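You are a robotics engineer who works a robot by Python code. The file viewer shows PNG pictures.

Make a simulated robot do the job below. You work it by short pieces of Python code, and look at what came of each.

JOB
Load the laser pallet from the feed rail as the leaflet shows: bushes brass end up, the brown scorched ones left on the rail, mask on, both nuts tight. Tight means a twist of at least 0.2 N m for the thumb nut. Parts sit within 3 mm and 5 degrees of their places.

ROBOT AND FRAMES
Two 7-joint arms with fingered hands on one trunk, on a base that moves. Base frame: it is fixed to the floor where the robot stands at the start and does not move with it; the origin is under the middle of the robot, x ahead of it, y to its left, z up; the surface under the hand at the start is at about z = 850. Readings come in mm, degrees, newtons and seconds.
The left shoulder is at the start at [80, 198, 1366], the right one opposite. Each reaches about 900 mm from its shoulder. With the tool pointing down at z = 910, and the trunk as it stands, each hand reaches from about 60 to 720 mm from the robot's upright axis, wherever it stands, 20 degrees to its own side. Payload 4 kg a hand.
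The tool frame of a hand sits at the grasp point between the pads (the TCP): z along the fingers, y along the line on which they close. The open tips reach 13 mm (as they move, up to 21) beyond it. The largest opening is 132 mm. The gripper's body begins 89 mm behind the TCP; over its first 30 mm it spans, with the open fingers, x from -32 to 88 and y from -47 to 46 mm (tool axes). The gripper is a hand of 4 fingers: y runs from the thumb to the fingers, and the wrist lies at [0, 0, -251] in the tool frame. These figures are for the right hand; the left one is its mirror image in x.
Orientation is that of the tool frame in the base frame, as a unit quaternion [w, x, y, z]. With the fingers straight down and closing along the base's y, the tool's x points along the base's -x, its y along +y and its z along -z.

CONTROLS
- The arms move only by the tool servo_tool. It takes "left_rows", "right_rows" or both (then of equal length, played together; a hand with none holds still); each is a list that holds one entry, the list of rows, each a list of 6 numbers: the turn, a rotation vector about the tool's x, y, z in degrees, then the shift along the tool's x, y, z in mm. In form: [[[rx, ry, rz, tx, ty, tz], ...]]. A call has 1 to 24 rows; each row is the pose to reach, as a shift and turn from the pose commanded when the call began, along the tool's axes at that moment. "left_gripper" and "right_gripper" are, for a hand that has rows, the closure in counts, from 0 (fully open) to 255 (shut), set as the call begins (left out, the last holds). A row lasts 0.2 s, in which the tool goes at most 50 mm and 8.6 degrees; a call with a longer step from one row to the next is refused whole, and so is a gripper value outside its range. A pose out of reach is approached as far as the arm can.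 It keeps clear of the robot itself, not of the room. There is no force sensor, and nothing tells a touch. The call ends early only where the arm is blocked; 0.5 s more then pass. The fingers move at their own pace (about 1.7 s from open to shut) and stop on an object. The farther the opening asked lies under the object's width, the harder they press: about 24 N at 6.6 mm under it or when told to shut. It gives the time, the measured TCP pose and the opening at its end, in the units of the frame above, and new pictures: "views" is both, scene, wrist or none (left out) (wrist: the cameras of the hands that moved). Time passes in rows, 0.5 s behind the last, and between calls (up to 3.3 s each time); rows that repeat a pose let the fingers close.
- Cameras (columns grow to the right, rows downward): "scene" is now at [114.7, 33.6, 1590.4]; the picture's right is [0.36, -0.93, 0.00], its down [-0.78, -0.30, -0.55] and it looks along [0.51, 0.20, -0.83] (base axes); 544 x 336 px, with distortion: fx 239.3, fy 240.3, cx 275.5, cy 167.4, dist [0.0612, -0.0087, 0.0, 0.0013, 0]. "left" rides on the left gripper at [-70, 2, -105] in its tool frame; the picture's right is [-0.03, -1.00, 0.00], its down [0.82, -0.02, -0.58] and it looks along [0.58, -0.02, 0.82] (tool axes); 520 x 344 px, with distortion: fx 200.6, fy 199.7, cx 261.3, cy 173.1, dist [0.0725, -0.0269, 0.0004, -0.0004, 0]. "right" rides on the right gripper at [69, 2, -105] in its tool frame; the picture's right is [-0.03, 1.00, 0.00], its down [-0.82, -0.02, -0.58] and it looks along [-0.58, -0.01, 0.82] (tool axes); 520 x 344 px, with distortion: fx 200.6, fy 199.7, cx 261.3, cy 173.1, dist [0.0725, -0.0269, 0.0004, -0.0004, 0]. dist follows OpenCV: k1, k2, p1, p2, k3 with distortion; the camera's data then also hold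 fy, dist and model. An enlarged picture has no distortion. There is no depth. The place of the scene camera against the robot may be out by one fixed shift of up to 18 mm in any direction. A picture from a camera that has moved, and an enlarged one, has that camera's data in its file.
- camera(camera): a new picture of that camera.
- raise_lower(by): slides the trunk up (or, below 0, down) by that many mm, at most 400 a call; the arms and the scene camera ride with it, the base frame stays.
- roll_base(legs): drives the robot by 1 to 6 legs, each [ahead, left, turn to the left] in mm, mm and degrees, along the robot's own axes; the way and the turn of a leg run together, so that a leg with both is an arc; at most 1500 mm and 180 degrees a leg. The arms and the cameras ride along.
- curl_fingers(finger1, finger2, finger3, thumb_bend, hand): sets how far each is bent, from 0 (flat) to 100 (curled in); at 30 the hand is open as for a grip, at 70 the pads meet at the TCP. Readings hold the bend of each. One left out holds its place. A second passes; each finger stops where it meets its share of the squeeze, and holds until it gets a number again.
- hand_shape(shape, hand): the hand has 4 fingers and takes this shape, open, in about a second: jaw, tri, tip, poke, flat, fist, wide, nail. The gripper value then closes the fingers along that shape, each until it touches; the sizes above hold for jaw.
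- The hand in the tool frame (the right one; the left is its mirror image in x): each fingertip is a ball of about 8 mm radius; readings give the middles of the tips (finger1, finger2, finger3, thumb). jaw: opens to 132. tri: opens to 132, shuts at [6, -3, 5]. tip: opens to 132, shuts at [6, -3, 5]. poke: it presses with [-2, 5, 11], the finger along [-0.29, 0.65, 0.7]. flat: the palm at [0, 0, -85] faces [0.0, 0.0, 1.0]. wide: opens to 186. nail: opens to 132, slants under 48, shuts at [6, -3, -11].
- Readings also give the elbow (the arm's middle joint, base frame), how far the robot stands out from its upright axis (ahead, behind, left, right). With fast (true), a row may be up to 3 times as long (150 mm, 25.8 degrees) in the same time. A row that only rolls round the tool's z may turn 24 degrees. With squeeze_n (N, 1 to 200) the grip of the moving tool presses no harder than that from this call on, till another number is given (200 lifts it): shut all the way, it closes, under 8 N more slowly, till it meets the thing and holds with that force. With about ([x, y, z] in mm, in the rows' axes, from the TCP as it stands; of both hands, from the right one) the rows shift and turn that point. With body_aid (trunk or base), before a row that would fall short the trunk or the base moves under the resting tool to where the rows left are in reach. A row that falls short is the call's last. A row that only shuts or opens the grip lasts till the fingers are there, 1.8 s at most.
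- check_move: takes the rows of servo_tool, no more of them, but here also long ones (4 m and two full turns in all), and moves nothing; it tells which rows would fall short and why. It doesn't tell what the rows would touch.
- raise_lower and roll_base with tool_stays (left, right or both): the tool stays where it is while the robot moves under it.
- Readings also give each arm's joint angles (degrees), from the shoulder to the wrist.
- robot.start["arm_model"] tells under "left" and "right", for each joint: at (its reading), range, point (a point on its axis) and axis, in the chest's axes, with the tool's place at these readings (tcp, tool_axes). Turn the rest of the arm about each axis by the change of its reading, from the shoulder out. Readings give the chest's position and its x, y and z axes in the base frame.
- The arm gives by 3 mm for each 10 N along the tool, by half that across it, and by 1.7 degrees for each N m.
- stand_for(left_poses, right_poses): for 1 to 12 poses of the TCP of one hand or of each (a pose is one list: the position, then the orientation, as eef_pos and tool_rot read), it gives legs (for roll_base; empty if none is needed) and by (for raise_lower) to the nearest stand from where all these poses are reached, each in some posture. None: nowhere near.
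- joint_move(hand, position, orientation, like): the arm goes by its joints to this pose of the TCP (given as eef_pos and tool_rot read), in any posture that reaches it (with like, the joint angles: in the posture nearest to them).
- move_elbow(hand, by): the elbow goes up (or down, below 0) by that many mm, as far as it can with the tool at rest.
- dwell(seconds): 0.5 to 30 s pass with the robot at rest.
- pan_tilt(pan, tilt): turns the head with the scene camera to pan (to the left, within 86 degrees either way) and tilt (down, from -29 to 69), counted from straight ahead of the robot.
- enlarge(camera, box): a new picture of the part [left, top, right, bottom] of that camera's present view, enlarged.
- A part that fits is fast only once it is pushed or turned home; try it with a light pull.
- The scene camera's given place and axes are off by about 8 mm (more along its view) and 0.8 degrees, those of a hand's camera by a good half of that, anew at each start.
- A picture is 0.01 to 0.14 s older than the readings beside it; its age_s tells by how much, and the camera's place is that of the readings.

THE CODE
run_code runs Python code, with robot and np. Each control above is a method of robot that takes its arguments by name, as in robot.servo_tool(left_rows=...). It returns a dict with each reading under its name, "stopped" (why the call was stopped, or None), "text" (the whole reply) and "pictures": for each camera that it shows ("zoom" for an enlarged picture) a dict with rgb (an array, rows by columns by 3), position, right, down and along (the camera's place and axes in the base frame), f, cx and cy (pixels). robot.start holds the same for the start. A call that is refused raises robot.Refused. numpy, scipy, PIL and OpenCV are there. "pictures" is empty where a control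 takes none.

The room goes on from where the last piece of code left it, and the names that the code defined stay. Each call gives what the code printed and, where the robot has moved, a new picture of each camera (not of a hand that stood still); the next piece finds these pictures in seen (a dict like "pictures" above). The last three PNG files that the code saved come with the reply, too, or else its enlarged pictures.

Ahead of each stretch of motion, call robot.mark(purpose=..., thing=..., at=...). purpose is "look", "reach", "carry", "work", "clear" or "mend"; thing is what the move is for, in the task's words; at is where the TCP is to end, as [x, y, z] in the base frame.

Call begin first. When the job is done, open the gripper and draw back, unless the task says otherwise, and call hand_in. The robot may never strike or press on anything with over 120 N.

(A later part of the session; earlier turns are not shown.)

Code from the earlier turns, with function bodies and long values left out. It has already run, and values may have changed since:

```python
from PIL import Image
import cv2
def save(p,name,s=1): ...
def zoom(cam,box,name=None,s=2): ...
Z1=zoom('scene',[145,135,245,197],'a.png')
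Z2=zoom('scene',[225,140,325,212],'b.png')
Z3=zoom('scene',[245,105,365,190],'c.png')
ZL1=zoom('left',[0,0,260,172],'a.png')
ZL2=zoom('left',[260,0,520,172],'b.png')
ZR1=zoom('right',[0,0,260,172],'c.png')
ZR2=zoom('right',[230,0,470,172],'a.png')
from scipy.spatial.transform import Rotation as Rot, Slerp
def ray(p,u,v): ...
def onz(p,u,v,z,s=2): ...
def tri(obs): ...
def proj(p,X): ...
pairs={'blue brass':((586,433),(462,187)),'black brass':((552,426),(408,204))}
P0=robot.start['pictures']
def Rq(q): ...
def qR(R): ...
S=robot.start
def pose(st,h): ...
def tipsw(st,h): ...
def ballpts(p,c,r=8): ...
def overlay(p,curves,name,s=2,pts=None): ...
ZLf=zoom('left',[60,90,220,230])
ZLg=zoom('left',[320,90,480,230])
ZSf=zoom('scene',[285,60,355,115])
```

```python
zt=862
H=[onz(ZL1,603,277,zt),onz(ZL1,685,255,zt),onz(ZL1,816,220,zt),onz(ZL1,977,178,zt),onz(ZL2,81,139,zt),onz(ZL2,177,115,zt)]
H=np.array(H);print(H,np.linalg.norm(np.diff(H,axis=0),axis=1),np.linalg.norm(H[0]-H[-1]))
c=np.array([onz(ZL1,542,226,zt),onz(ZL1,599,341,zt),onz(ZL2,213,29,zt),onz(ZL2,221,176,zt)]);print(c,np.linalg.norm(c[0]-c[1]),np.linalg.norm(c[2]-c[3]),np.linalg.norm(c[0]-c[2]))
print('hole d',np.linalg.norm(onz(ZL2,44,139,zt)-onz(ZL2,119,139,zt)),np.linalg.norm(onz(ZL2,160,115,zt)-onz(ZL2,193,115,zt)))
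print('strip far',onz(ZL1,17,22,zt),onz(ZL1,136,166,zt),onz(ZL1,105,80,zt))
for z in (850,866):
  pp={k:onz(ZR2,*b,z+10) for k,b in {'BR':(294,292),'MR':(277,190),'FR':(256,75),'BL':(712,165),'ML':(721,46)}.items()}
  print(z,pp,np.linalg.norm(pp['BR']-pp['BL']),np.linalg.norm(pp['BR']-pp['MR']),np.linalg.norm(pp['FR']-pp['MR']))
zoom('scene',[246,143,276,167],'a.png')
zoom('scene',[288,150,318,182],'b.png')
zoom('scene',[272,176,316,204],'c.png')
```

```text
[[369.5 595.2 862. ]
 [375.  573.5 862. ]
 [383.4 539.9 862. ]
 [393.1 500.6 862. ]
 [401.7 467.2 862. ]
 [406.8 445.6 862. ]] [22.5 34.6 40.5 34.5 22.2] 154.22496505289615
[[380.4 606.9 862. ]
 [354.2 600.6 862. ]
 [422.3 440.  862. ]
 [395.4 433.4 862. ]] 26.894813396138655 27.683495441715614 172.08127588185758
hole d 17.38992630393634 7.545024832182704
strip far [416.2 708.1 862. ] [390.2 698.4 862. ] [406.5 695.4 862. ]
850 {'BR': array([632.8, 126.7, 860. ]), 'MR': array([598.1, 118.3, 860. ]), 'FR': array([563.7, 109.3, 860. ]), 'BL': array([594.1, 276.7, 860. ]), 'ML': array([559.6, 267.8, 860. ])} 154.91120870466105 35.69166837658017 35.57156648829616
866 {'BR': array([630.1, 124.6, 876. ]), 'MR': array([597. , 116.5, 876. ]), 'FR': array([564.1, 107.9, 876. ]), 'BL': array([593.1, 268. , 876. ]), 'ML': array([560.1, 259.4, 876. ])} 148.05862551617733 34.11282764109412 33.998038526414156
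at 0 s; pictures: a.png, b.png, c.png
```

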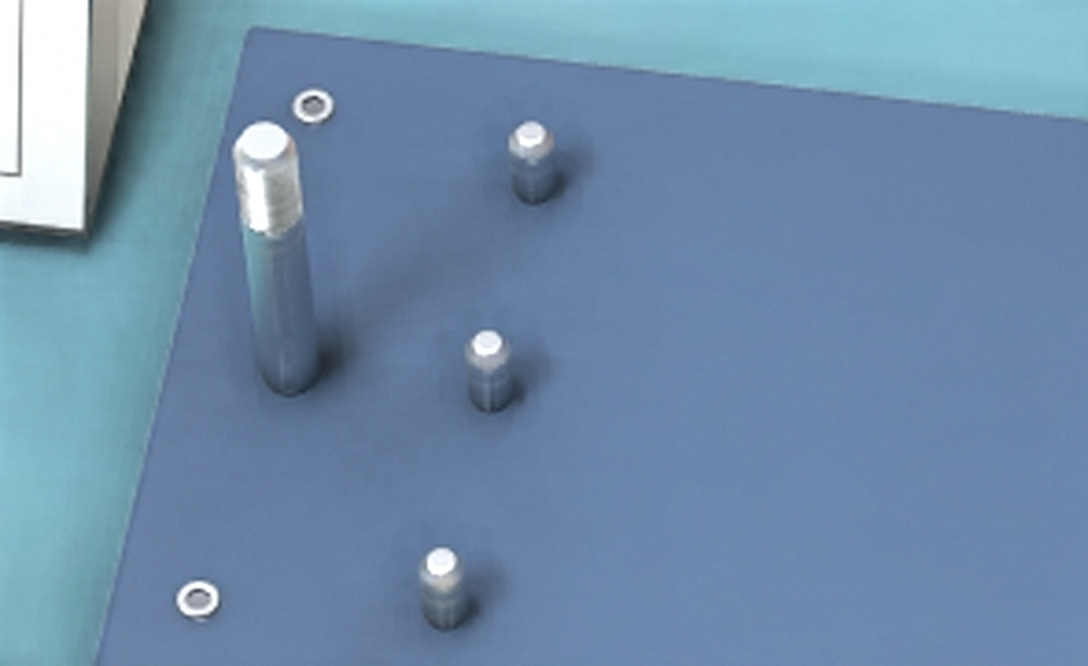

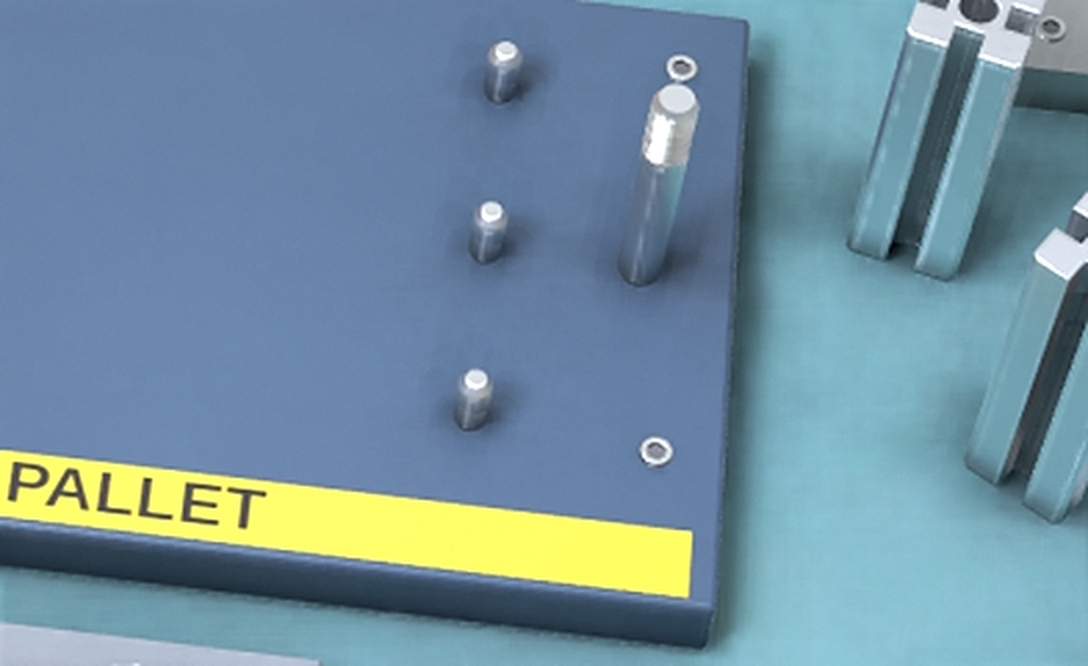

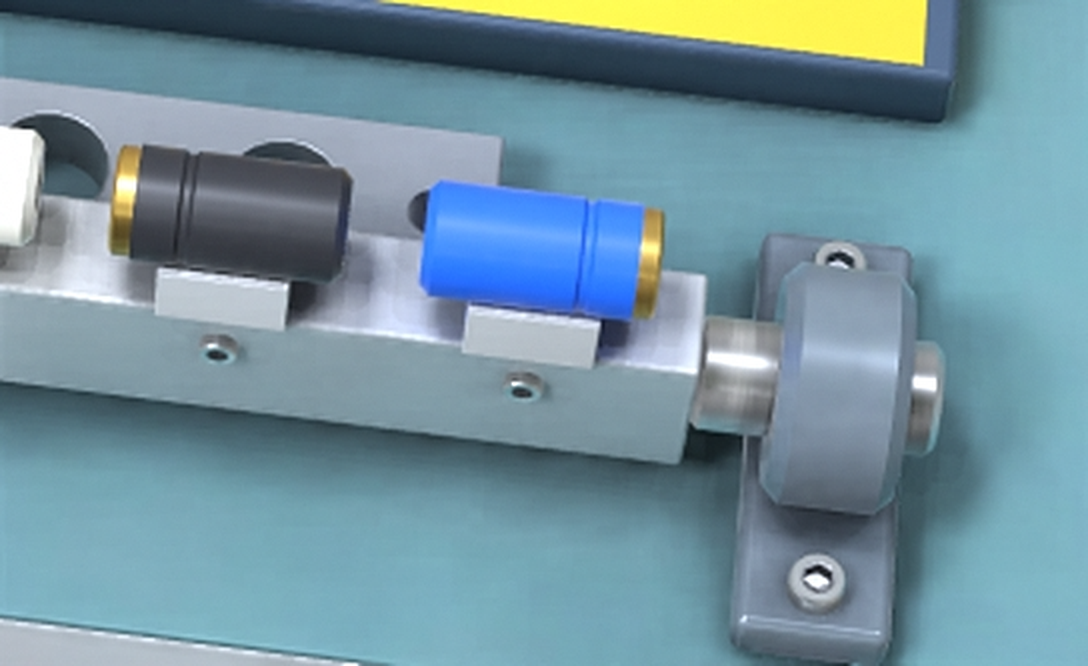

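```python
from scipy.optimize import least_squares
AM=robot.start['arm_model']
def fk(h,q,full=False):
    m=AM[h];R=np.eye(3);t=np.zeros(3);pts=[];axs=[]
    for i in range(7):
        a=np.array(m['axis'][i]);a=a/np.linalg.norm(a);p=np.array(m['point'][i])
        pts.append(R@p+t);axs.append(R@a)
        Ri=Rot.from_rotvec(a*np.radians(q[i]-m['at'][i])).as_matrix()
        t=t+R@(p-Ri@p);R=R@Ri
    P=R@np.array(m['tcp'])+t;T=R@np.array(m['tool_axes']).T
    return (P,T,np.array(pts),np.array(axs)) if full else (P,T)
def ik(h,P,T,q0,it=60,w=200):
    lo,hi=np.array(AM[h]['range']).T;q=np.array(q0,float)
    for k in range(it):
        p,R,pts,axs=fk(h,q,True)
        e=np.r_[P-p,w*Rot.from_matrix(T@R.T).as_rotvec()]
        if np.linalg.norm(e)<0.2:break
        J=np.vstack([np.cross(axs,p-pts).T,w*axs.T])
        free=np.ones(7,bool)
        for _ in range(3):
            Jf=J*free
            dq=np.degrees(Jf.T@np.linalg.solve(Jf@Jf.T+25*np.eye(6),e))
            bad=((q>=hi-1e-6)&(dq>0))|((q<=lo+1e-6)&(dq<0))
            if not (bad&free).any():break
            free&=~bad
        m=np.abs(dq).max()
        if m>20:dq*=20/m
        q=np.clip(q+dq,lo,hi)
    return q,np.linalg.norm(e)
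ang=np.radians(14.3)
V=np.array([np.cos(ang),np.sin(ang),0]);U=np.array([np.sin(ang),-np.cos(ang),0]);Zz=np.array([0,0,1.])
def uv(X): X=np.array(X);return np.stack([X@U,X@V,X[...,2]],-1)
def W(u,v,z): return u*U+v*V+z*Zz
# post: vertical edges in the left view
for (a,b) in [(350,540),(250,603),(125,680),(0,640),(265,505)]:
    o,d=ray(ZL1,a/2,b/2);print('post ray',[uv(o+d*(z-o[2])/d[2]) for z in (850,950)])
for (a,b) in [(10,90),(30,110),(90,5),(118,48)]:
    o,d=ray(P0['scene'],a,b);print('scene post ray',[uv(o+d*(z-o[2])/d[2]) for z in (850,1000,1150)])
print('bench left edge',uv(onz(ZL1,0,15,850)),uv(onz(ZL1,270,392,850)),uv(onz(ZL1,400,560,850)))
print('front edge',uv(onz(ZL2,0,420,850)),uv(onz(ZL2,1040,188,850)))
for z in (885,895,905):
  print(z,'bush',[uv(onz(p,a,b,z)) for p,a,b in [(ZL1,410,455),(ZL1,590,410),(ZL1,765,367),(ZL1,945,322),(ZL2,110,275),(ZL2,325,222),(ZL2,555,167),(ZL2,795,107)]])
print('strip2',uv(c),'strip1',uv(onz(ZL1,17,22,zt)),uv(onz(ZL1,136,166,zt)))
print(uv(onz(ZR1,205,497,860)))
```

```text
post ray [array([-609.6,  454.1,  850. ]), array([-510.3,  478.4,  950. ])]
post ray [array([-658.2,  441.8,  850. ]), array([-538.8,  471.2,  950. ])]
post ray [array([-725.6,  425.1,  850. ]), array([-578.3,  461.4,  950. ])]
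post ray [array([-753.4,  448.5,  850. ]), array([-594.6,  475.2,  950. ])]
post ray [array([-627.2,  470.1,  850. ]), array([-520.6,  487.8,  950. ])]
scene post ray [array([-1267.1,   870.8,   850. ]), array([-1011.2,   718.6,  1000. ]), array([-755.4,  566.4, 1150. ])]
scene post ray [array([-1108.8,   768.1,   850. ]), array([-885. ,  636.7, 1000. ]), array([-661.2,  505.3, 1150. ])]
scene post ray [array([-1337.4,  1656.2,   850. ]), array([-1067.3,  1344.9,  1000. ]), array([-797.2, 1033.6, 1150. ])]
scene post ray [array([-972.6, 1252.2,  850. ]), array([-776.4, 1022.7, 1000. ]), array([-580.2,  793.2, 1150. ])]
bench left edge [-597.1  583.5  850. ] [-600.   498.9  850. ] [-598.8  444.6  850. ]
front edge [-387.2  442.6  850. ] [-119.6  440.9  850. ]
885 bush [array([-543.5,  479.7,  885. ]), array([-492.6,  479.7,  885. ]), array([-446.2,  479.6,  885. ]), array([-401.1,  479.6,  885. ]), array([-353. ,  478.9,  885. ]), array([-305.5,  478.8,  885. ]), array([-257.9,  478.4,  885. ]), array([-211.6,  478.5,  885. ])]
895 bush [array([-535.1,  481.3,  895. ]), array([-486.7,  481.3,  895. ]), array([-442.5,  481.2,  895. ]), array([-399.5,  481.2,  895. ]), array([-353.8,  480.6,  895. ]), array([-308.6,  480.5,  895. ]), array([-263.3,  480.1,  895. ]), array([-219.2,  480.2,  895. ])]
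905 bush [array([-526.7,  482.9,  905. ]), array([-480.7,  482.9,  905. ]), array([-438.7,  482.8,  905. ]), array([-398. ,  482.8,  905. ]), array([-354.6,  482.2,  905. ]), array([-311.6,  482.1,  905. ]), array([-268.7,  481.8,  905. ]), array([-226.9,  481.8,  905. ])]
strip2 [[-494.2  518.5  862. ]
 [-494.5  491.6  862. ]
 [-322.1  517.9  862. ]
 [-322.4  490.2  862. ]] strip1 [-583.3  578.2  862. ] [-580.4  550.7  862. ]
[475.9 606.8 860. ]
at 0 s; pictures: none, as the robot has not moved
```

```python
ZP=zoom('left',[0,60,200,344],'a.png')
ZP2=zoom('scene',[0,30,200,230],'b.png')
```

```text
at 0 s; pictures: a.png, b.png
```

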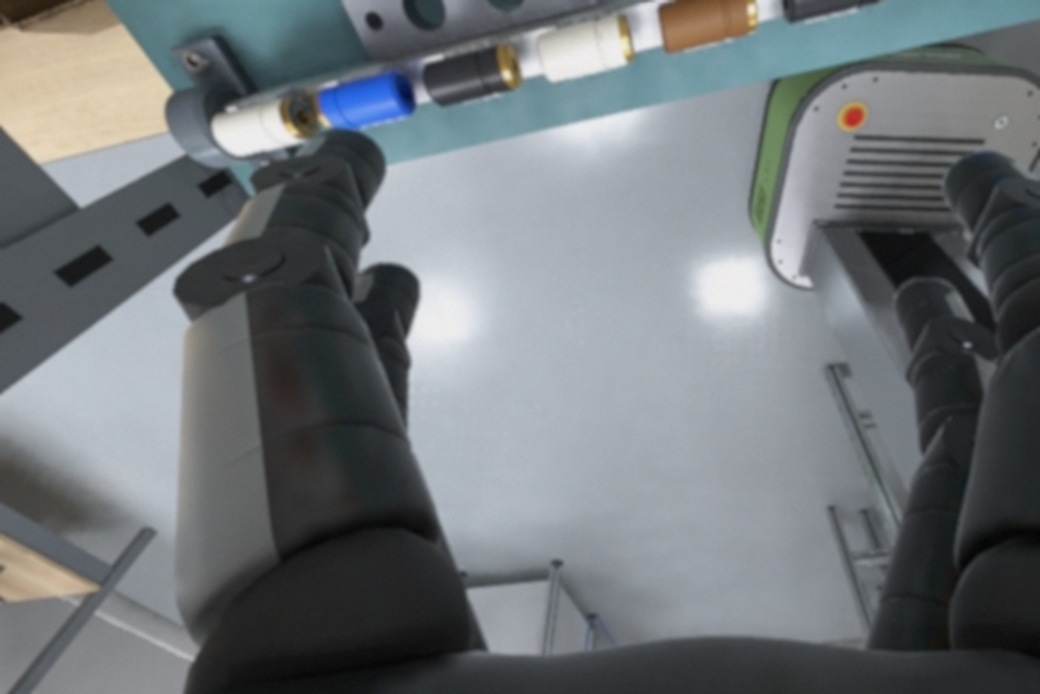

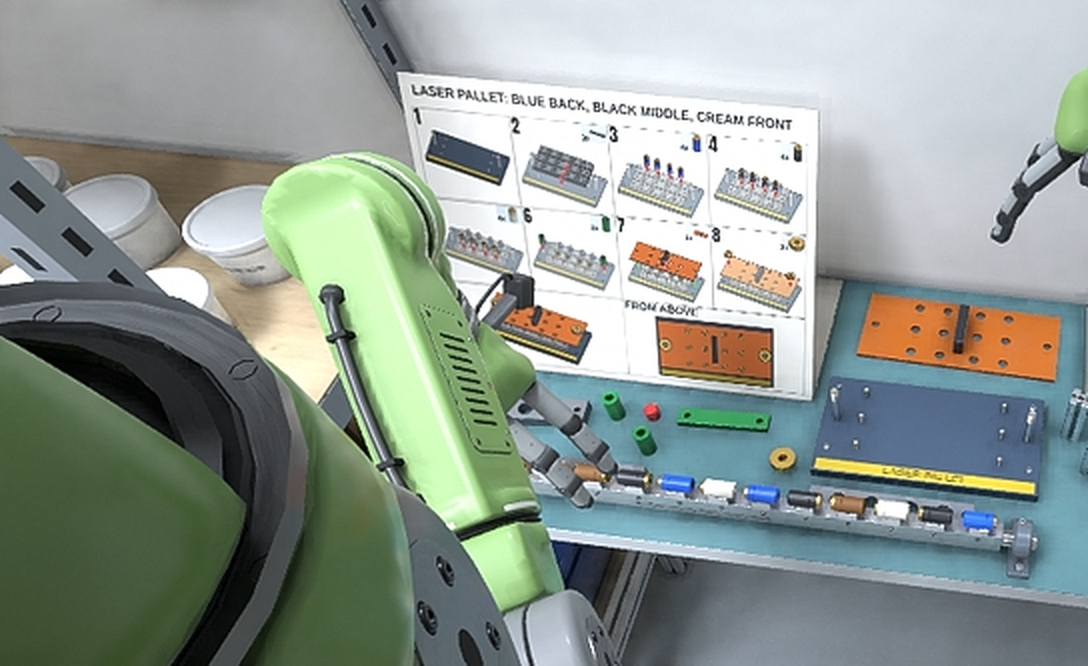

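```python
def az(p,a,b):
    o,d=ray(p,a/2,b/2);o=uv(o);d=uv(d);return o[:2],d[:2]/np.linalg.norm(d[:2]),d
def isect(l1,l2):
    t=np.linalg.solve(np.c_[l1[1],-l2[1]],l2[0]-l1[0]);return l1[0]+t[0]*l1[1],t
for pts in [[(0,250),(185,157)],[(0,392),(247,193)],[(215,183),(158,220),(83,267)]]:
    print([np.degrees(np.arctan2(*az(ZP,*q)[1][::-1])).round(1) for q in pts])
for pts in [[(0,137),(170,290)],[(25,195),(78,242),(122,280)],[(0,245),(35,280)],[(340,0),(398,95)],[(358,15),(377,47)]]:
    print([np.degrees(np.arctan2(*az(ZP2,*q)[1][::-1])).round(1) for q in pts])
print('slots',isect(az(ZP,158,220),az(ZP2,78,242)))
print('back edge',isect(az(ZP,0,250),az(ZP2,0,137)))
print('front edge',isect(az(ZP,0,392),az(ZP2,0,245)))
print('leaflet bottom',uv(onz(ZP2,811,400,850)),uv(onz(ZP2,590,373,850)),'back',uv(onz(ZP2,843,281,850)))
print('leaflet from right cam',uv(onz(ZR2,860,88,850)),uv(onz(ZR2,792,530,850)))
print('base',uv(onz(P0['scene'],510,578,300)),uv(onz(ZP,930,65,300)))
```

```text
[np.float64(-170.2), np.float64(-170.0)]
[np.float64(-161.9), np.float64(-163.5)]
[np.float64(-166.3), np.float64(-166.1), np.float64(-166.1)]
[np.float64(148.8), np.float64(148.6)]
[np.float64(150.0), np.float64(150.0), np.float64(149.9)]
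[np.float64(152.5), np.float64(152.7)]
[np.float64(131.6), np.float64(131.5)]
[np.float64(131.2), np.float64(131.1)]
slots (array([-590.7,  458.2]), array([227.9, 677.3]))
back edge (array([-591.1,  474.5]), array([224.9, 685.9]))
front edge (array([-609.7,  434.6]), array([252.7, 682.6]))
leaflet bottom [-191.7  667.   850. ] [-455.6  675.6  850. ] back [-187.3  858.6  850. ]
leaflet from right cam [-175.6  635.5  850. ] [-176.7  812.7  850. ]
base [-121.4  265.5  300. ] [  9.2 248.1 300. ]
at 0 s; pictures: none, as the robot has not moved
```

```python
def toolR(h,psi,tau=0,roll=0):
    c=np.cos(np.radians(psi))*V-np.sin(np.radians(psi))*U
    t=np.radians(tau)
    z=-(np.cos(t)*Zz+np.sin(t)*c); cs=np.cos(t)*c-np.sin(t)*Zz
    x=-cs if h=='left' else cs
    R=np.c_[x,np.cross(z,x),z]
    return R@Rot.from_rotvec([np.radians(roll),0,0]).as_matrix()
rng=np.random.default_rng(0)
def sols(h,P,T,n=14,base=(0,0,0),dz=0):
    Rb=Rot.from_euler('z',base[2],degrees=True).as_matrix()
    Pc=Rb.T@(P-np.array([base[0],base[1],0]))-np.array([6,4,1363+dz]);Tc=Rb.T@T
    lo,hi=np.array(AM[h]['range']).T;out=[]
    for k in range(n):
        q0=rng.uniform(lo,hi)*0.8; q0[0]=20;q0[1:4]=[30,30,60]
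        q,e=ik(h,Pc,Tc,q0,50)
        if e<1: out.append((min(np.minimum(q-lo,hi-q)),q))
    out.sort(key=lambda a:-a[0]);res={}
    for m,q in out:
        res.setdefault((q[5]>0),q)
    return list(res.values())
import time;t0=time.time()
tests=[('left','strip1 cR',W(-497,564,860),-90,0),('left','strip1 cL',W(-497,564,860),90,0),('left','pal cR',W(-41,607,880),-90,0),('left','pal cL',W(-41,607,880),90,0),
('left','pick7',W(-273,481,895),-90,-55),('left','pick13',W(-3,481,895),-90,-55),('left','pick1',W(-525,481,895),90,-55),('left','pick14',W(60,481,895),90,-55),
('left','place FR',W(-41,641,895),-135,35),('left','place FL',W(-41,641,895),135,35),
('right','pick1',W(-525,481,895),90,-55),('right','pick14',W(60,481,895),90,-55),('right','pick7',W(-273,481,895),-90,-55),('right','place FR',W(-41,641,895),-135,35),('right','place FL',W(-41,641,895),135,35),
('right','nut2',W(476,607,860),180,0),('left','mask',W(-25,715,870),0,0),('right','mask',W(-25,715,870),180,0),('right','pal',W(-41,607,880),90,0)]
for h,n,P,psi,tau in tests:
    print(h,n,[q.round().astype(int).tolist() for q in sols(h,P,toolR(h,psi,tau),8)])
print(time.time()-t0)
```

```text
left strip1 cR [[51, 38, 0, 57, 39, -117, 2], [51, 39, -3, 58, 141, 117, 104]]
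left strip1 cL [[51, 33, 12, 48, 142, 114, -74], [51, 28, 48, 2, 28, -93, 171]]
left pal cR [[-1, 11, 41, 46, 42, -121, 57]]
left pal cL [[-1, 15, 30, 56, 44, -126, -120], [-1, 30, -3, 79, 131, 134, -34]]
left pick7 [[55, 5, 59, 10, 99, -145, 19]]
left pick13 [[20, -16, 36, 73, 96, -119, 40]]
left pick1 [[37, -9, 32, 70, 102, 88, -42], [37, -1, 15, 82, -25, -90, -172]]
left pick14 []
left place FR [[-15, 9, 32, 57, 0, -107, 17], [-15, 24, -1, 80, 110, 112, 124]]
left place FL [[10, -5, 36, 71, 49, -90, -105]]
right pick1 []
right pick14 [[-7, 0, 54, 27, 90, -110, 24], [-7, 0, 63, 12, -159, 106, 130]]
right pick7 []
right place FR [[-31, 30, 10, 54, 39, -75, -101]]
right place FL []
right nut2 []
left mask []
right mask []
right pal []
5.013743162155151
at 0 s; pictures: none, as the robot has not moved
```

```python
def rodr(a,t):
    K=np.array([[0,-a[2],a[1]],[a[2],0,-a[0]],[-a[1],a[0],0]]);return np.eye(3)+np.sin(t)*K+(1-np.cos(t))*K@K
AMn={h:dict(ax=np.array(AM[h]['axis'])/np.linalg.norm(AM[h]['axis'],axis=1)[:,None],pt=np.array(AM[h]['point']),at=np.array(AM[h]['at']),tcp=np.array(AM[h]['tcp']),T=Rot.from_matrix(np.array(AM[h]['tool_axes']).T).as_matrix()) for h in AM}
def fk(h,q,full=False):
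    m=AMn[h];R=np.eye(3);t=np.zeros(3);pts=np.zeros((7,3));axs=np.zeros((7,3));dq=np.radians(np.array(q)-m['at'])
    for i in range(7):
        a=m['ax'][i];p=m['pt'][i]
        pts[i]=R@p+t;axs[i]=R@a
        Ri=rodr(a,dq[i]);t=t+R@(p-Ri@p);R=R@Ri
    P=R@m['tcp']+t;T=R@m['T']
    return (P,T,pts,axs) if full else (P,T)
def best(h,P,T,br,base,dz=0):
    bp=W(base[0],base[1],0);Rb=Rot.from_euler('z',base[2],degrees=True).as_matrix()
    Pc=Rb.T@(P-bp)-np.array([6,4,1363+dz]);Tc=Rb.T@T
    lo,hi=np.array(AM[h]['range']).T;b=None
    rg=AM[h]['range'][6];AM[h]['range'][6]=[-999,999]
    for q0 in ([20,10,30,60,40,-100,0],[20,-20,50,60,90,-120,0],[20,20,20,60,-20,-90,0]) if br<0 else ([20,10,30,60,130,100,0],[20,-20,50,60,90,120,0],[20,30,10,60,150,110,0]):
        q0=list(q0);p,R=fk(h,q0);M=R.T@Tc;q0[6]+=-np.degrees(np.arctan2(M[1,0]-M[0,1],M[0,0]+M[1,1]))*(1 if h=='left' else -1)
        q,e=ik(h,Pc,Tc,q0,30)
        q[6]=(q[6]+180)%360-180
        if e<1 and q[5]*br>0:
            m=min(np.minimum(q-lo,hi-q)[:6])
            if b is None or m>b[0]: b=(m,q)
    AM[h]['range'][6]=rg
    return None if b is None else b[1].round().astype(int).tolist()
tests=[('left','strip1 cR',W(-497,564,860),-90,0),('left','pal cR',W(-41,607,880),-90,0),
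('left','pick7',W(-273,481,895),-90,-55),('left','pick13',W(-3,481,895),-90,-55),('left','pick1',W(-525,481,895),90,-55),('left','pick6',W(-300,481,895),90,-55),
('left','place FR',W(-80,641,895),-140,35),('left','place FL',W(0,607,895),140,35),
('right','pick1',W(-525,481,895),90,-55),('right','pick4',W(-390,481,895),90,-55),('right','pick14',W(60,481,895),90,-55),('right','place FL',W(0,641,895),140,35),
('right','nut2',W(476,607,860),180,0),('left','mask',W(-25,715,870),0,0),('right','mask',W(-25,715,870),180,0),('right','pal',W(-41,607,880),90,0)]
for base,dz in [((-60,100,14.3),-40),((-120,110,14.3),-40)]:
  print(base,dz)
  for h,n,P,psi,tau in tests:
    print('  ',h,n,best(h,P,toolR(h,psi,tau),-1,base,dz),best(h,P,toolR(h,psi,tau),1,base,dz))
```

```text
(-60, 100, 14.3) -40
   left strip1 cR [32, 1, 43, 62, 50, -135, 19] [32, -2, 51, 55, 133, 131, 101]
   left pal cR [-27, 3, 58, 42, 46, -128, 73] [-27, 11, 33, 64, 126, 140, 153]
   left pick7 [36, -29, 78, 38, 118, -159, 44] [36, -29, 77, 39, 157, 160, 84]
   left pick13 [-10, -31, 48, 82, 87, -105, 46] None
   left pick1 [11, -21, 30, 95, -19, -107, -163] [11, -17, 21, 100, 92, 109, -53]
   left pick6 [-29, -31, 64, 60, 14, -155, -99] [-29, -32, 66, 59, 63, 154, -50]
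   left place FR [-38, 0, 41, 65, 6, -119, 21] [-38, 1, 38, 67, 105, 119, 120]
   left place FL [-28, -12, 34, 91, 35, -94, -73] [-28, -3, 16, 103, 157, 98, 49]
   right pick1 [-57, 35, 11, 41, 54, -51, 52] None
   right pick4 [-47, 2, 32, 63, 60, -69, 56] None
   right pick14 [24, -36, 68, 61, 110, -143, 44] [24, -10, 16, 100, 164, 164, 106]
   right place FL [-33, -5, 42, 71, 6, -117, 16] [-33, -5, 42, 71, 107, 117, 117]
   right nut2 [39, 28, 25, 44, 41, -121, -87] [39, 33, 14, 54, 136, 125, 7]
   left mask [-24, 43, 13, 37, 38, -115, 152] [-24, 49, -3, 49, 140, 118, -106]
   right mask [-17, 33, 22, 43, 42, -121, -32] [-17, 39, 6, 56, 136, 126, 62]
   right pal [-23, -2, 60, 46, 47, -130, 70] [-23, 6, 38, 66, 124, 142, 147]
(-120, 110, 14.3) -40
   left strip1 cR [26, -9, 50, 67, 52, -137, 26] [26, -11, 54, 63, 130, 135, 104]
   left pal cR [-34, 12, 45, 46, 47, -130, 81] [-34, 18, 27, 62, 128, 138, 162]
   left pick7 [29, -38, 73, 55, 113, -150, 44] [29, -28, 51, 74, 161, 163, 96]
   left pick13 [-21, -28, 43, 84, 80, -94, 49] None
   left pick1 [0, -25, 31, 97, -15, -120, -149] [0, -21, 23, 101, 83, 121, -53]
   left pick6 [-38, -31, 79, 39, 27, -164, -79] [-38, -31, 81, 36, 62, 161, -43]
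   left place FR [-45, 8, 39, 57, 6, -121, 29] [-45, 10, 34, 61, 103, 122, 125]
   left place FL [-37, -7, 33, 87, 29, -92, -66] [-37, 2, 15, 99, 153, 96, 58]
   right pick1 [-54, 15, 26, 52, 54, -60, 57] None
   right pick4 [-42, -8, 34, 74, 64, -75, 57] None
   right pick14 [34, -35, 77, 46, 116, -156, 45] [34, -34, 73, 50, 160, 159, 89]
   right place FL [-26, -13, 43, 79, 6, -114, 8] [-26, -14, 45, 78, 111, 114, 113]
   right nut2 [44, 43, 8, 43, 38, -116, -96] [44, 44, 7, 43, 141, 116, 7]
   left mask [-29, 53, 6, 30, 35, -108, 154] [-29, 56, -3, 37, 145, 110, -96]
   right mask [-11, 22, 35, 42, 43, -123, -36] [-11, 30, 14, 60, 132, 131, 53]
   right pal [-16, -10, 63, 52, 49, -133, 65] [-16, -2, 44, 70, 122, 145, 138]
at 0 s; pictures: none, as the robot has not moved
```

```python
def armpts(h,q,ch=np.array([6,4,1363.])):
    P,T,pts,axs=fk(h,q,True);s=1 if h=='right' else -1
    loc=np.array([[18,74,5],[-18,74,5],[-18,-74,5],[18,-74,5],[s*70,0,-105],[0,0,-110],[0,0,-180]])
    A=np.vstack([loc@T.T+P,pts[3:],(pts[4]+pts[5])/2])+ch
    rad=np.array([12,12,12,12,25,55,45,60,55,55,50,50])
    return P+ch,A,rad
def boxd(p,lo,hi): return np.linalg.norm(np.maximum(np.maximum(np.array(lo)-p,p-np.array(hi)),0),axis=-1)
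def clear(h,q):
    P,A,rad=armpts(h,q);B=uv(A)
    d=np.min([boxd(B,(-600,441,0),(620,812,905)),boxd(B,(90,480,0),(620,812,1000)),boxd(B,(-1500,435,0),(-598,900,2000)),boxd(B,(-600,635,0),(-170,812,1130)),boxd(B,(-600,812,0),(900,900,2000)),boxd(B,(600,-500,0),(900,900,2000)),boxd(A,(-250,-130,900),(130,130,1700))],axis=0)-rad
    return d.min()
def evalflip(h,q0,q1):
    qs=np.linspace(q0,q1,13);Ps=np.array([armpts(h,q)[0] for q in qs])
    d=Ps[-1]-Ps[0];t=np.clip((Ps-Ps[0])@d/(d@d),0,1);dev=np.linalg.norm(Ps-Ps[0]-np.outer(t,d),axis=1).max()
    sink=min(Ps[0,2],Ps[-1,2])-Ps[:,2].min()
    return dev,sink,min(clear(h,q) for q in qs[1:]),Ps
from scipy.optimize import minimize
flip={}
for h,tgt,qg in [('left',W(-380,420,1060),[32,1,43,62,50,-135,19]),('right',W(200,420,1080),[-10,-20,60,60,47,-130,70])]:
    q0=np.array(S[h+'_joint angles']);lo,hi=np.array(AM[h]['range']).T
    def cost(x):
        q1=np.r_[x[:5],-35,qg[6]+10]
        dev,sink,cl,Ps=evalflip(h,q0,q1)
        return 0.02*max(dev-150,0)**2+0.05*max(sink-15,0)**2+0.05*max(70-cl,0)**2+0.002*np.sum((Ps[-1]-tgt)**2)+0.002*np.sum((q1-qg)[:5]**2)+np.sum(np.maximum(0,np.maximum(lo+12-q1,q1-hi+12))**2)
    r=minimize(cost,[30,-35,45,75,60],method='Powell',options=dict(maxfev=500))
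    q1=np.r_[r.x,-35,qg[6]+10];dev,sink,cl,Ps=evalflip(h,q0,q1);flip[h]=q1
    print(h,q1,dev,sink,cl,r.fun);print(uv(Ps));print(uv(fk(h,q1)[1].T),uv(armpts(h,q1)[1]))
```

```text
left [ 47.  -35.2  46.   76.5 152.2 -35.   29. ] 175.61959790106667 26.739061530853405 -12.000000000027285 441.78607613969916
[[-386.   445.9  987.1]
 [-425.9  429.1  971. ]
 [-465.4  424.5  962.4]
 [-501.   431.7  960.4]
 [-529.5  449.3  964. ]
 [-548.1  474.5  972.7]
 [-555.4  504.   985.8]
 [-550.5  534.1 1002.7]
 [-533.7  561.4 1022.7]
 [-506.1  582.4 1044.9]
 [-469.4  594.8 1067.9]
 [-425.7  596.6 1090.4]
 [-377.2  587.2 1110.7]]
[[ 0.9  0.3 -0.3]
 [-0.4  0.3 -0.9]
 [-0.2  0.9  0.4]] [[-392.9  616.6 1042. ]
 [-424.7  604.2 1053.4]
 [-363.8  566.9 1183. ]
 [-332.   579.3 1171.6]
 [-415.6  468.1 1094.5]
 [-352.6  487.8 1070.5]
 [-337.   424.6 1045. ]
 [-157.   104.9 1068.1]
 [-208.8  185.7 1027.9]
 [-320.9  360.1 1018.9]
 [-336.6  423.3 1044.4]
 [-264.9  272.9 1023.4]]
right [  9.1 -10.   44.7  67.5  78.1 -35.   80. ] 162.24240147980686 18.28223603565789 33.56393838341782 226.97182934070202
[[  83.7  640.8 1119.1]
 [ 173.5  674.3 1097.3]
 [ 258.1  699.9 1093.8]
 [ 331.9  717.3 1105.4]
 [ 390.7  727.5 1127.6]
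 [ 431.7  731.8 1155. ]
 [ 454.2  731.6 1181.9]
 [ 459.3  728.2 1202.8]
 [ 449.8  722.1 1213.1]
 [ 429.4  712.8 1209.6]
 [ 402.9  699.4 1191. ]
 [ 374.6  679.7 1157.7]
 [ 348.7  651.6 1112.1]]
[[ 0.7  0.1  0.7]
 [ 0.7  0.1 -0.7]
 [-0.1  1.   0. ]] [[ 411.7  662.2 1070.3]
 [ 385.4  660.3 1045.7]
 [ 285.   651.1 1154. ]
 [ 311.2  653.  1178.6]
 [ 408.4  550.7 1158.8]
 [ 357.7  542.  1111.1]
 [ 363.4  472.3 1110.4]
 [ 247.8  120.5 1080.2]
 [ 288.6  215.1 1065.7]
 [ 369.1  401.2 1109.8]
 [ 363.4  470.9 1110.5]
 [ 328.8  308.1 1087.7]]
at 0 s; pictures: none, as the robot has not moved
```

```python
from scipy.optimize import differential_evolution
for h,tgt,qg in [('left',W(-330,420,1060),[32,1,43,62,50,-135,19]),('right',W(200,420,1080),[-10,-20,60,60,47,-130,70])]:
    q0=np.array(S[h+'_joint angles']);lo,hi=np.array(AM[h]['range']).T
    def cost(x):
        q1=np.r_[x[:5],-30,x[5]]
        dev,sink,cl,Ps=evalflip(h,q0,q1)
        return 0.05*max(dev-160,0)**2+0.1*max(sink-25,0)**2+0.2*max(60-cl,0)**2+0.0005*np.sum((Ps[-1]-W(0,0,0)-tgt)**2)+0.002*np.sum((q1-qg)**2)
    r=differential_evolution(cost,[(-30,50),(-60,20),(-10,85),(20,135),(-20,150),(-20,140)],popsize=8,maxiter=25,seed=1,polish=False)
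    q1=np.r_[r.x[:5],-30,r.x[5]];dev,sink,cl,Ps=evalflip(h,q0,q1);flip[h]=q1
    print(h,q1,dev,sink,cl,r.fun);print(uv(Ps[::2]));print(uv(fk(h,q1)[1].T),uv(armpts(h,q1)[1][-5:]))
```

```text
left [ 29.7 -25.9  56.5 102.7 147.4 -30.  137. ] 222.42355499562282 0.0 31.13642157846374 539.6554449989127
[[-386.   445.9  987.1]
 [-463.5  459.1 1014. ]
 [-516.   513.8 1085.8]
 [-513.7  579.5 1194. ]
 [-449.1  618.4 1316.7]
 [-337.7  603.3 1423.9]
 [-210.1  530.6 1486.4]]
[[ 0.2 -0.9  0.5]
 [ 1.   0.1 -0.2]
 [ 0.2  0.5  0.9]] [[-184.5  171.4 1086.4]
 [-210.   263.6 1127.4]
 [-250.1  408.9 1270.1]
 [-239.   442.7 1330.3]
 [-230.1  336.2 1198.7]]
right [  8.8  -7.3  55.5  60.1  47.1 -30.   34.4] 155.24553292026047 12.617268570665146 56.427822434291826 84.35412741918384
[[  83.7  640.8 1119.1]
 [ 275.4  699.8 1116.6]
 [ 415.3  718.4 1185. ]
 [ 471.2  715.7 1268.4]
 [ 456.9  712.4 1307.8]
 [ 420.1  707.9 1270.1]
 [ 409.2  675.9 1164.7]]
[[-0.4  0.1  0.9]
 [ 0.9 -0.1  0.4]
 [ 0.1  1.  -0. ]] [[ 260.1  150.  1111.6]
 [ 301.   245.6 1108.2]
 [ 378.5  426.6 1173.6]
 [ 387.   496.1 1171.1]
 [ 339.7  336.1 1140.9]]
at 0 s; pictures: none, as the robot has not moved
```

```python
from scipy.ndimage import gaussian_filter1d
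ST=dict(robot.start)
def upd(r):
    for k,v in r.items():
        if k not in('pictures',): ST[k]=v
    return r
def cur(h): return pose(ST,h)
def dense(wps,vmax=42,wmax=7.6,blend=0.9):
    Ps=np.array([w[0] for w in wps],float);Rs=Rot.from_matrix(np.array([w[1] for w in wps]))
    c=[0]
    for i in range(1,len(wps)):
        vm=wps[i][2] if len(wps[i])>2 else vmax
        c.append(c[-1]+max(np.linalg.norm(Ps[i]-Ps[i-1])/vm,np.degrees((Rs[i]*Rs[i-1].inv()).magnitude())/wmax,1e-3))
    c=np.array(c);n=max(int(c[-1]*20),20);s=np.linspace(0,c[-1],n+1);ds=s[1]
    P=np.stack([np.interp(s,c,Ps[:,k]) for k in range(3)],1);Q=Slerp(c,Rs)(np.clip(s,0,c[-1])).as_quat()
    for i in range(1,len(Q)):
        if Q[i]@Q[i-1]<0:Q[i]*=-1
    if blend>0:
        k=max(int(blend/ds),1);ker=np.hanning(2*k+1);ker/=ker.sum()
        f=lambda A:np.stack([np.convolve(np.r_[[A[0,j]]*2*k,A[:,j],[A[-1,j]]*2*k],ker,'valid') for j in range(A.shape[1])],1)
        P=f(P);Q=f(Q)
    return P,Q,ds*(len(P)-1)
def mkrows(start,D,n):
    P,Q,T=D;idx=np.linspace(0,len(P)-1,n+1)[1:];rows=[];ii=np.arange(len(P))
    for i in idx:
        p=np.array([np.interp(i,ii,P[:,k]) for k in range(3)]);q=np.array([np.interp(i,ii,Q[:,k]) for k in range(4)])
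        R=Rot.from_quat(q/np.linalg.norm(q)).as_matrix();rows.append((p,R))
    return rows
def rel(start,poses):
    p0,R0=start
    return [[float(x) for x in np.r_[np.degrees(Rot.from_matrix(R0.T@R).as_rotvec()),R0.T@(p-p0)]] for p,R in poses]
def brief(r,hs):
    s=f"t={r.get('time_s')} stopped={r.get('stopped')}"
    for h in hs:
        p,R=cur(h);s+=f"\n {h} uv={uv(p)} gap={ST[h+'_finger_gap']} q={np.round(ST[h+'_joint angles']).astype(int).tolist()}"
    print(s)
def plan(paths,vmax=42,wmax=7.6,blend=0.9,hold=0):
    Ds={h:dense([cur(h)]+list(w),vmax,wmax,blend) for h,w in paths.items()}
    n=int(np.ceil(max(D[2] for D in Ds.values())))
    out={h:mkrows(cur(h),D,n) for h,D in Ds.items()}
    for h in out: out[h]+= [out[h][-1]]*hold
    return out
def chk(paths):
    kw={h+'_rows':[rel(cur(h),[w[:2] for w in ws])] for h,ws in paths.items()}
    r=robot.check_move(**kw);print(r['text']);return r
def go(paths,grip=None,vmax=42,wmax=7.6,blend=0.9,hold=0,quiet=False,**kw):
    pl=plan(paths,vmax,wmax,blend,hold);n=len(next(iter(pl.values())))
    nch=int(np.ceil(n/24));cuts=np.linspace(0,n,nch+1).round().astype(int);st={h:cur(h) for h in pl}
    for a,b in zip(cuts[:-1],cuts[1:]):
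        k={h+'_rows':[rel(st[h],pl[h][a:b])] for h in pl}
        if grip and a==0:
            for h,g in grip.items(): k[h+'_gripper']=int(g)
        r=upd(robot.servo_tool(**k,**kw))
        st={h:pl[h][b-1] for h in pl}
        if r.get('stopped'): print(r['text']);break
    if not quiet:
        brief(r,pl.keys())
        for h in pl:
            p,R=cur(h);print('   err',h,uv(p-st[h][0]),np.degrees(Rot.from_matrix(R@st[h][1].T).magnitude()).round(2),'rows',n)
    return r
CH=np.array([6,4,1363.])
for h,qa,qb in [('left',[33,-40,50,72,125,50,120],[38,-40,50,72,70,-45,60]),('right',[5,-25,50,62,125,50,56],[10,-25,50,62,70,-45,56])]:
    dev,sink,cl,Ps=evalflip(h,np.array(qa,float),np.array(qb,float));print(h,dev,sink,cl);print(uv(Ps[::3]));print(uv(fk(h,qa)[1].T),uv(fk(h,qb)[1].T),uv(armpts(h,qa)[1][-5:]))
```

```text
left 118.6566148572383 0.0 -31.770266701085347
[[-415.8  490.2  847. ]
 [-416.7  549.7  921.9]
 [-363.8  595.3  962.9]
 [-287.9  610.9  950.2]
 [-226.3  584.2  890. ]]
[[-0.3  0.5  0.8]
 [ 0.7  0.7 -0.2]
 [-0.6  0.5 -0.6]] [[ 0.4 -0.5 -0.8]
 [-0.9 -0.  -0.4]
 [ 0.2  0.9 -0.4]] [[-159.2   88.9 1075.7]
 [-188.7  175.9 1026.7]
 [-254.6  370.7  998.5]
 [-299.5  403.9  956.3]
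 [-221.6  273.3 1012.6]]
right 118.91881205605318 0.0 -54.34047102878185
[[ 486.8  479.   885.9]
 [ 488.1  531.4  965.5]
 [ 436.2  573.4 1008.7]
 [ 362.7  590.1  994.9]
 [ 304.8  568.2  930.6]]
[[ 0.5 -0.9 -0.2]
 [-0.6 -0.1 -0.8]
 [ 0.7  0.5 -0.5]] [[ 0.3  0.4  0.9]
 [ 0.9  0.  -0.3]
 [-0.2  0.9 -0.4]] [[ 220.5   63.3 1073.9]
 [ 252.1  153.6 1033. ]
 [ 320.6  349.2 1022.6]
 [ 366.9  385.3  984.6]
 [ 286.4  251.4 1027.8]]
at 0 s; pictures: none, as the robot has not moved
```

```python
pre={}
for h,qa,qb in [('left',[24,-38,55,84,130,60,125],[30,-45,58,88,70,-45,60]),('right',[-12,-20,50,72,130,60,40],[-8,-25,52,76,70,-45,56])]:
    dev,sink,cl,Ps=evalflip(h,np.array(qa,float),np.array(qb,float));print(h,dev,sink,cl);print(uv(Ps[::3]));print(uv(fk(h,qa)[1].T),uv(fk(h,qb)[1].T),uv(armpts(h,qa)[1][-5:]))
    P,T=fk(h,qa);pre[h]=(P+CH,T)
    print(np.degrees(Rot.from_matrix(cur(h)[1].T@T).as_rotvec()))
r=chk({h:[pre[h]] for h in pre});print({k:v for k,v in r.items() if k not in('text',)})
```

```text
left 139.9886038564148 0.0 -13.125167969385103
[[-360.7  576.9  975.6]
 [-371.9  608.9 1082.8]
 [-314.6  630.6 1151.3]
 [-230.2  637.5 1145.9]
 [-171.3  617.6 1070. ]]
[[-0.5  0.3  0.8]
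 [ 0.7  0.7  0.2]
 [-0.6  0.7 -0.5]] [[ 0.2 -0.2 -0.9]
 [-0.9  0.2 -0.3]
 [ 0.3  0.9 -0.2]] [[-169.7  110.4 1081.2]
 [-187.1  211.7 1064.7]
 [-221.4  412.4 1104.9]
 [-260.2  458.2 1068.9]
 [-204.3  312.  1084.8]]
[-64.1  25.3 102.2]
right 140.8509481601928 0.0 -12.0
[[ 341.1  579.1  980.7]
 [ 345.3  613.  1088.9]
 [ 282.5  626.7 1158.2]
 [ 195.2  622.1 1153. ]
 [ 137.6  596.3 1076.4]]
[[ 0.7 -0.6 -0.3]
 [-0.5 -0.2 -0.8]
 [ 0.5  0.7 -0.5]] [[ 0.1  0.2  1. ]
 [ 0.9  0.4 -0.2]
 [-0.4  0.9 -0.1]] [[ 212.    90.2 1078. ]
 [ 216.2  193.1 1063.2]
 [ 224.4  395.8 1106.9]
 [ 256.9  446.8 1071.8]
 [ 220.3  294.4 1085.1]]
[ 44.3 -43.4 -49.4]
every row is in reach
left fingertips at the last pose, as now bent (base frame): [[532.0, 448.0, 971.0], [536.0, 467.0, 1002.0], [409.0, 539.0, 976.0], [405.0, 520.0, 946.0]]
right fingertips at the last pose, as now bent (base frame): [[612.0, -174.0, 913.0], [628.0, -143.0, 922.0], [682.0, -207.0, 1044.0], [666.0, -238.0, 1035.0]]
{'stopped': None, 'every row is in reach': '', 'left fingertips at the last pose, as now bent (base frame)': [[532.0, 448.0, 971.0], [536.0, 467.0, 1002.0], [409.0, 539.0, 976.0], [405.0, 520.0, 946.0]], 'right fingertips at the last pose, as now bent (base frame)': [[612.0, -174.0, 913.0], [628.0, -143.0, 922.0], [682.0, -207.0, 1044.0], [666.0, -238.0, 1035.0]], 'pictures': {}}
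at 0 s; pictures: scene
```

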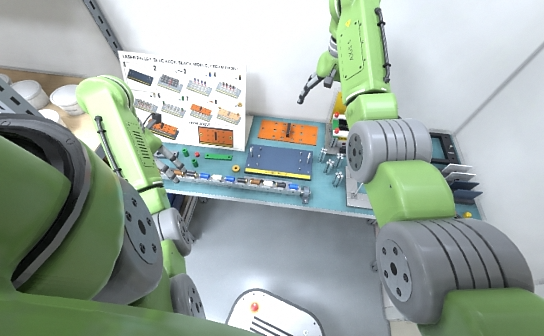

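```python
def angd(A,B): return np.degrees(Rot.from_matrix(A.T@B).magnitude())
QF={}
for h,qa,qb,Rf in [('left',[22,-45,60,92,130,55,0],[28,-50,60,92,75,-45,0],toolR('left',-90,0)),('right',[-14,-30,56,80,130,55,0],[-6,-34,56,82,80,-45,0],toolR('right',90,-55))]:
    bst=None
    for a in range(-160,161,10):
        for b in range(-160,161,10):
            qa[6]=a;qb[6]=b;Ta=fk(h,qa)[1];Tb=fk(h,qb)[1]
            if abs((a-qa[4])-(b-qb[4]))>60: continue
            c=angd(cur(h)[1],Ta)**2+angd(Ta,Tb)**2+angd(Tb,Rf)**2
            if bst is None or c<bst[0]: bst=(c,a,b,angd(cur(h)[1],Ta),angd(Ta,Tb),angd(Tb,Rf))
    qa[6],qb[6]=bst[1:3];print(h,bst);QF[h]=(list(qa),list(qb))
    dev,sink,cl,Ps=evalflip(h,np.array(qa,float),np.array(qb,float));print(dev,sink,cl);print(uv(Ps[::3]));print(uv(fk(h,qa)[1].T),uv(armpts(h,qa)[1][-5:]))
    P,T=fk(h,qa);pre[h]=(P+CH,T)
r=chk({h:[pre[h]] for h in pre})
o,d=ray(ZP2,819/2,112/2);o=uv(o);d=uv(d);print('leaflet top',o+d*(-190-o[0])/d[0])
```

```text
left (np.float64(31857.374470274583), -80, -80, np.float64(76.67425238496695), np.float64(129.9427150850069), np.float64(95.35892348290058))
127.66897235126083 0.0 -20.250234689460285
[[-341.9  580.8 1054.6]
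 [-341.7  600.2 1145. ]
 [-283.3  613.6 1195.4]
 [-202.4  617.1 1178.6]
 [-142.9  599.  1097.8]]
[[ 0.  -0.4 -0.9]
 [-0.8 -0.5  0.2]
 [-0.5  0.8 -0.4]] [[-167.7   89.8 1091.9]
 [-181.6  192.8 1086.2]
 [-208.2  389.3 1147.5]
 [-245.4  442.6 1121.6]
 [-194.9  291.  1116.9]]
right (np.float64(26759.099109448416), 50, 60, np.float64(81.53618486180287), np.float64(117.56543682114058), np.float64(79.3052188237617))
122.79721310136871 0.0 -12.0
[[ 319.2  563.  1036. ]
 [ 321.8  583.8 1129.8]
 [ 270.   588.9 1187.2]
 [ 195.5  582.  1181.5]
 [ 139.3  559.6 1113. ]]
[[ 0.7 -0.6 -0.4]
 [-0.6 -0.1 -0.8]
 [ 0.4  0.8 -0.4]] [[ 209.8   54.5 1082.5]
 [ 210.4  158.3 1075. ]
 [ 211.5  357.6 1132.7]
 [ 241.5  414.8 1105.8]
 [ 211.   257.9 1103.9]]
left hand would fall short: row 1 (row 1: joint 7 at its end (1 is at the shoulder); short by 106.0 mm and 52.0 degrees; another posture of the arm reaches the last pose; with body_aid the robot looks for a place from which the rows are in reach)
left fingertips at the last pose, as now bent (base frame): [[435.0, 530.0, 1084.0], [421.0, 525.0, 1051.0], [523.0, 422.0, 1023.0], [538.0, 427.0, 1056.0]]
right fingertips at the last pose, as now bent (base frame): [[603.0, -149.0, 966.0], [617.0, -119.0, 982.0], [650.0, -198.0, 1103.0], [636.0, -227.0, 1087.0]]
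leaflet top [-190.   844.9 1095.8]
at 0 s; pictures: scene
```

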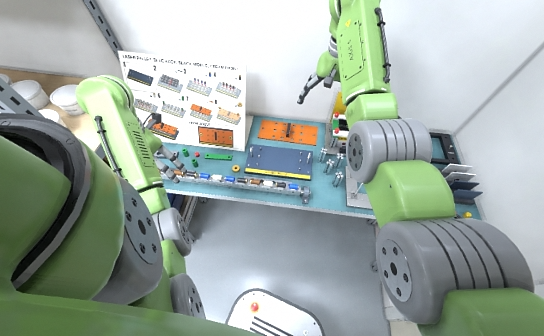

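```python
QF['left']=([22,-45,60,92,130,55,140],[28,-50,60,92,60,-45,50])
P,T=fk('left',QF['left'][0]);pre['left']=(P+CH+W(-10,-15,-10),T)
pre['right']=(pre['right'][0]+W(-10,0,35),pre['right'][1])
r=chk({h:[pre[h]] for h in pre})
if 'every row is in reach' in r['text']:
    robot.mark(purpose='reach',thing='nest strip and bushes',at=pre['right'][0].tolist())
    r=upd(robot.hand_shape(shape='tip',hand='right'));print(r['text'])
    robot.mark(purpose='reach',thing='nest strip',at=pre['left'][0].tolist())
    r=go({h:[pre[h]] for h in pre},grip={'left':150,'right':195})
    print(r['text'])
```

```text
every row is in reach
left fingertips at the last pose, as now bent (base frame): [[523.0, 439.0, 1061.0], [518.0, 459.0, 1091.0], [402.0, 525.0, 1026.0], [407.0, 505.0, 996.0]]
right fingertips at the last pose, as now bent (base frame): [[601.0, -139.0, 1001.0], [614.0, -109.0, 1017.0], [647.0, -188.0, 1138.0], [634.0, -218.0, 1122.0]]
time_s: 0.9
left_eef_pos: [336.7, 484.9, 986.9]
left_tool_rot: [0.0, 0.001, 1.0, 0.0]
left_finger_gap: 132.2
left_shape: jaw
left_bend: [30.0, 30.0, 30.0, 30.0]
left_fingertips: [[-18.0, 74.4, 5.6], [17.6, 73.6, 5.7], [18.1, -74.2, 5.1], [-18.3, -74.2, 5.2]]
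left_joint angles: [48.4, -20.0, 70.2, 67.9, 105.7, 164.0, 147.3]
left_elbow: [141.2, 269.9, 1128.5]
right_eef_pos: [641.5, 77.0, 1118.4]
right_tool_rot: [-0.001, -0.001, 1.0, 0.0]
right_finger_gap: 131.8
right_shape: tip
right_bend: [30.0, 30.0, 30.0, 30.0]
right_fingertips: [[18.3, 74.0, 5.4], [-17.5, 73.9, 6.1], [-18.5, -74.0, 5.8], [18.8, -73.9, 5.6]]
right_joint angles: [-26.0, 67.4, 5.5, 39.8, 119.7, 148.1, 55.7]
right_elbow: [369.6, -53.4, 1285.1]
trunk travel left (down, up): [-775.0, 65.0]
robot x, y, heading: [0.5, 2.0, 0.1]
stands out: [701.0, 275.0, 567.0, 286.0]
chest position: [2.5, 0.9, 1366.5]
chest axes: [[1.0, 0.0, -0.0025], [0.0, 1.0, -0.0016], [0.0025, 0.0016, 1.0]]
head pan, tilt: [21.0, 56.4]
t=5.6 stopped=None
 left uv=[-349.4  562.8 1045.4] gap=54.4 q=[25, -35, 39, 107, 134, 57, 134]
 right uv=[ 311.   559.9 1070.9] gap=30.2 q=[-16, -8, 19, 110, 129, 70, 38]
   err left [ 2.5 -2.9  0.9] 0.26 rows 18
   err right [ 1.8 -3.1 -0.1] 0.47 rows 18
time_s: 5.6
left_eef_pos: [459.1, 477.6, 1045.4]
left_tool_rot: [-0.104, 0.648, 0.517, 0.55]
left_finger_gap: 54.4
left_shape: jaw
left_bend: [54.0, 54.0, 54.0, 53.0]
left_fingertips: [[-17.6, 34.7, 5.2], [17.5, 35.7, 4.8], [18.4, -35.8, 5.5], [-18.0, -35.1, 5.2]]
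left_joint angles: [24.6, -35.3, 38.9, 106.9, 133.8, 57.0, 134.0]
left_elbow: [31.8, 176.8, 1066.3]
right_eef_pos: [619.4, -163.1, 1070.9]
right_tool_rot: [0.438, -0.342, 0.757, -0.343]
right_finger_gap: 30.2
right_shape: tip
right_bend: [61.0, 61.0, 61.0, 61.0]
right_fingertips: [[17.8, 23.5, 4.9], [-18.7, 23.0, 5.0], [-18.0, -23.2, 5.6], [18.0, -22.8, 5.1]]
right_joint angles: [-16.0, -8.1, 18.8, 109.6, 128.7, 70.5, 37.8]
right_elbow: [118.4, -186.0, 1045.3]
left joints allow a turn about the tool's z of: [70.0, -40.0]
right joints allow a turn about the tool's z of: [130.0, -220.0]
trunk travel left (down, up): [-775.0, 65.0]
robot x, y, heading: [0.5, 2.0, 0.1]
stands out: [649.0, 275.0, 520.0, 281.0]
chest position: [0.8, 0.7, 1368.3]
chest axes: [[1.0, 0.0, -0.0011], [0.0, 1.0, -0.0003], [0.0011, 0.0003, 1.0]]
head pan, tilt: [21.0, 56.4]
at 6 s; pictures: scene, right, left
```

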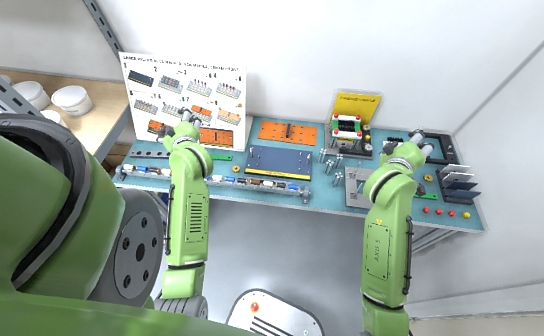

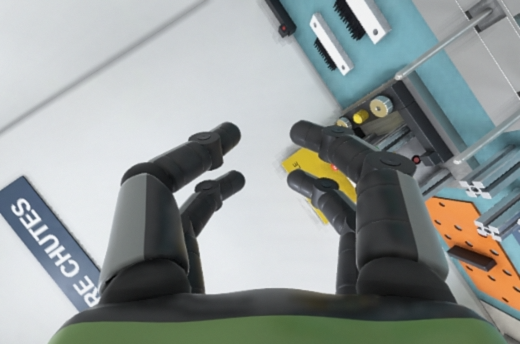

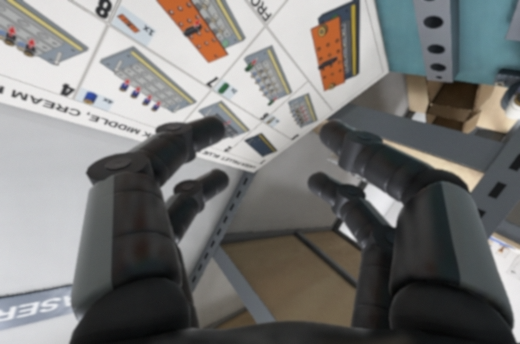

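```python
PIC={'A':dict(seen)};STS={'0':dict(robot.start),'A':dict(ST)}
for h,qb in [('left',[34,-38,42,100,62,-45,50]),('right',[-4,-18,26,100,72,-45,30])]:
    qa=np.array(ST[h+'_joint angles']);P,T=fk(h,qa);print('model off',cur(h)[0]-P-CH,angd(T,cur(h)[1]))
    dev,sink,cl,Ps=evalflip(h,qa,np.array(qb,float));print(h,dev,sink,cl);print(uv(Ps[::2]));print(uv(fk(h,qb)[1].T),uv(armpts(h,qb)[1][-5:]))
    QF[h]=qb
ZA1=zoom('scene',[110,135,200,190],'a.png')
ZA2=zoom('scene',[385,135,485,225],'b.png')
ZA3=zoom('right',[100,100,280,300],'c.png')
```

```text
model off [-1.6 -2.4  3.6] 0.17325122407410418
left 146.95781907565814 0.0 -21.33158674809539
[[-351.3  564.9 1041.8]
 [-374.2  573.6 1109.8]
 [-360.7  583.3 1165.3]
 [-321.4  596.3 1192. ]
 [-272.8  609.7 1180.7]
 [-232.8  616.5 1132.2]
 [-215.6  607.4 1056.6]]
[[-0.1 -0.2 -1. ]
 [-1.   0.2  0. ]
 [ 0.2  1.  -0.2]] [[-154.3   77.5 1066.1]
 [-189.2  175.  1055.1]
 [-257.   364.4 1105.9]
 [-245.5  432.1 1092.2]
 [-223.1  269.7 1080.5]]
model off [-1.6 -2.7  4.5] 0.2452356211441683
right 153.47012093057342 0.0 -5.200076010384322
[[ 308.8  562.1 1066.4]
 [ 340.8  569.7 1133.8]
 [ 334.6  572.1 1192. ]
 [ 297.7  574.8 1223.5]
 [ 245.5  578.5 1216.9]
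 [ 196.8  578.8 1169.8]
 [ 168.4  567.5 1090.1]]
[[-0.3 -0.1  1. ]
 [ 0.9  0.4  0.3]
 [-0.4  0.9 -0.1]] [[ 211.    39.6 1042. ]
 [ 229.6  141.9 1038.1]
 [ 265.   335.9 1102.8]
 [ 238.1  400.4 1099.3]
 [ 247.3  238.9 1070.5]]
at 6 s; pictures: a.png, b.png, c.png
```

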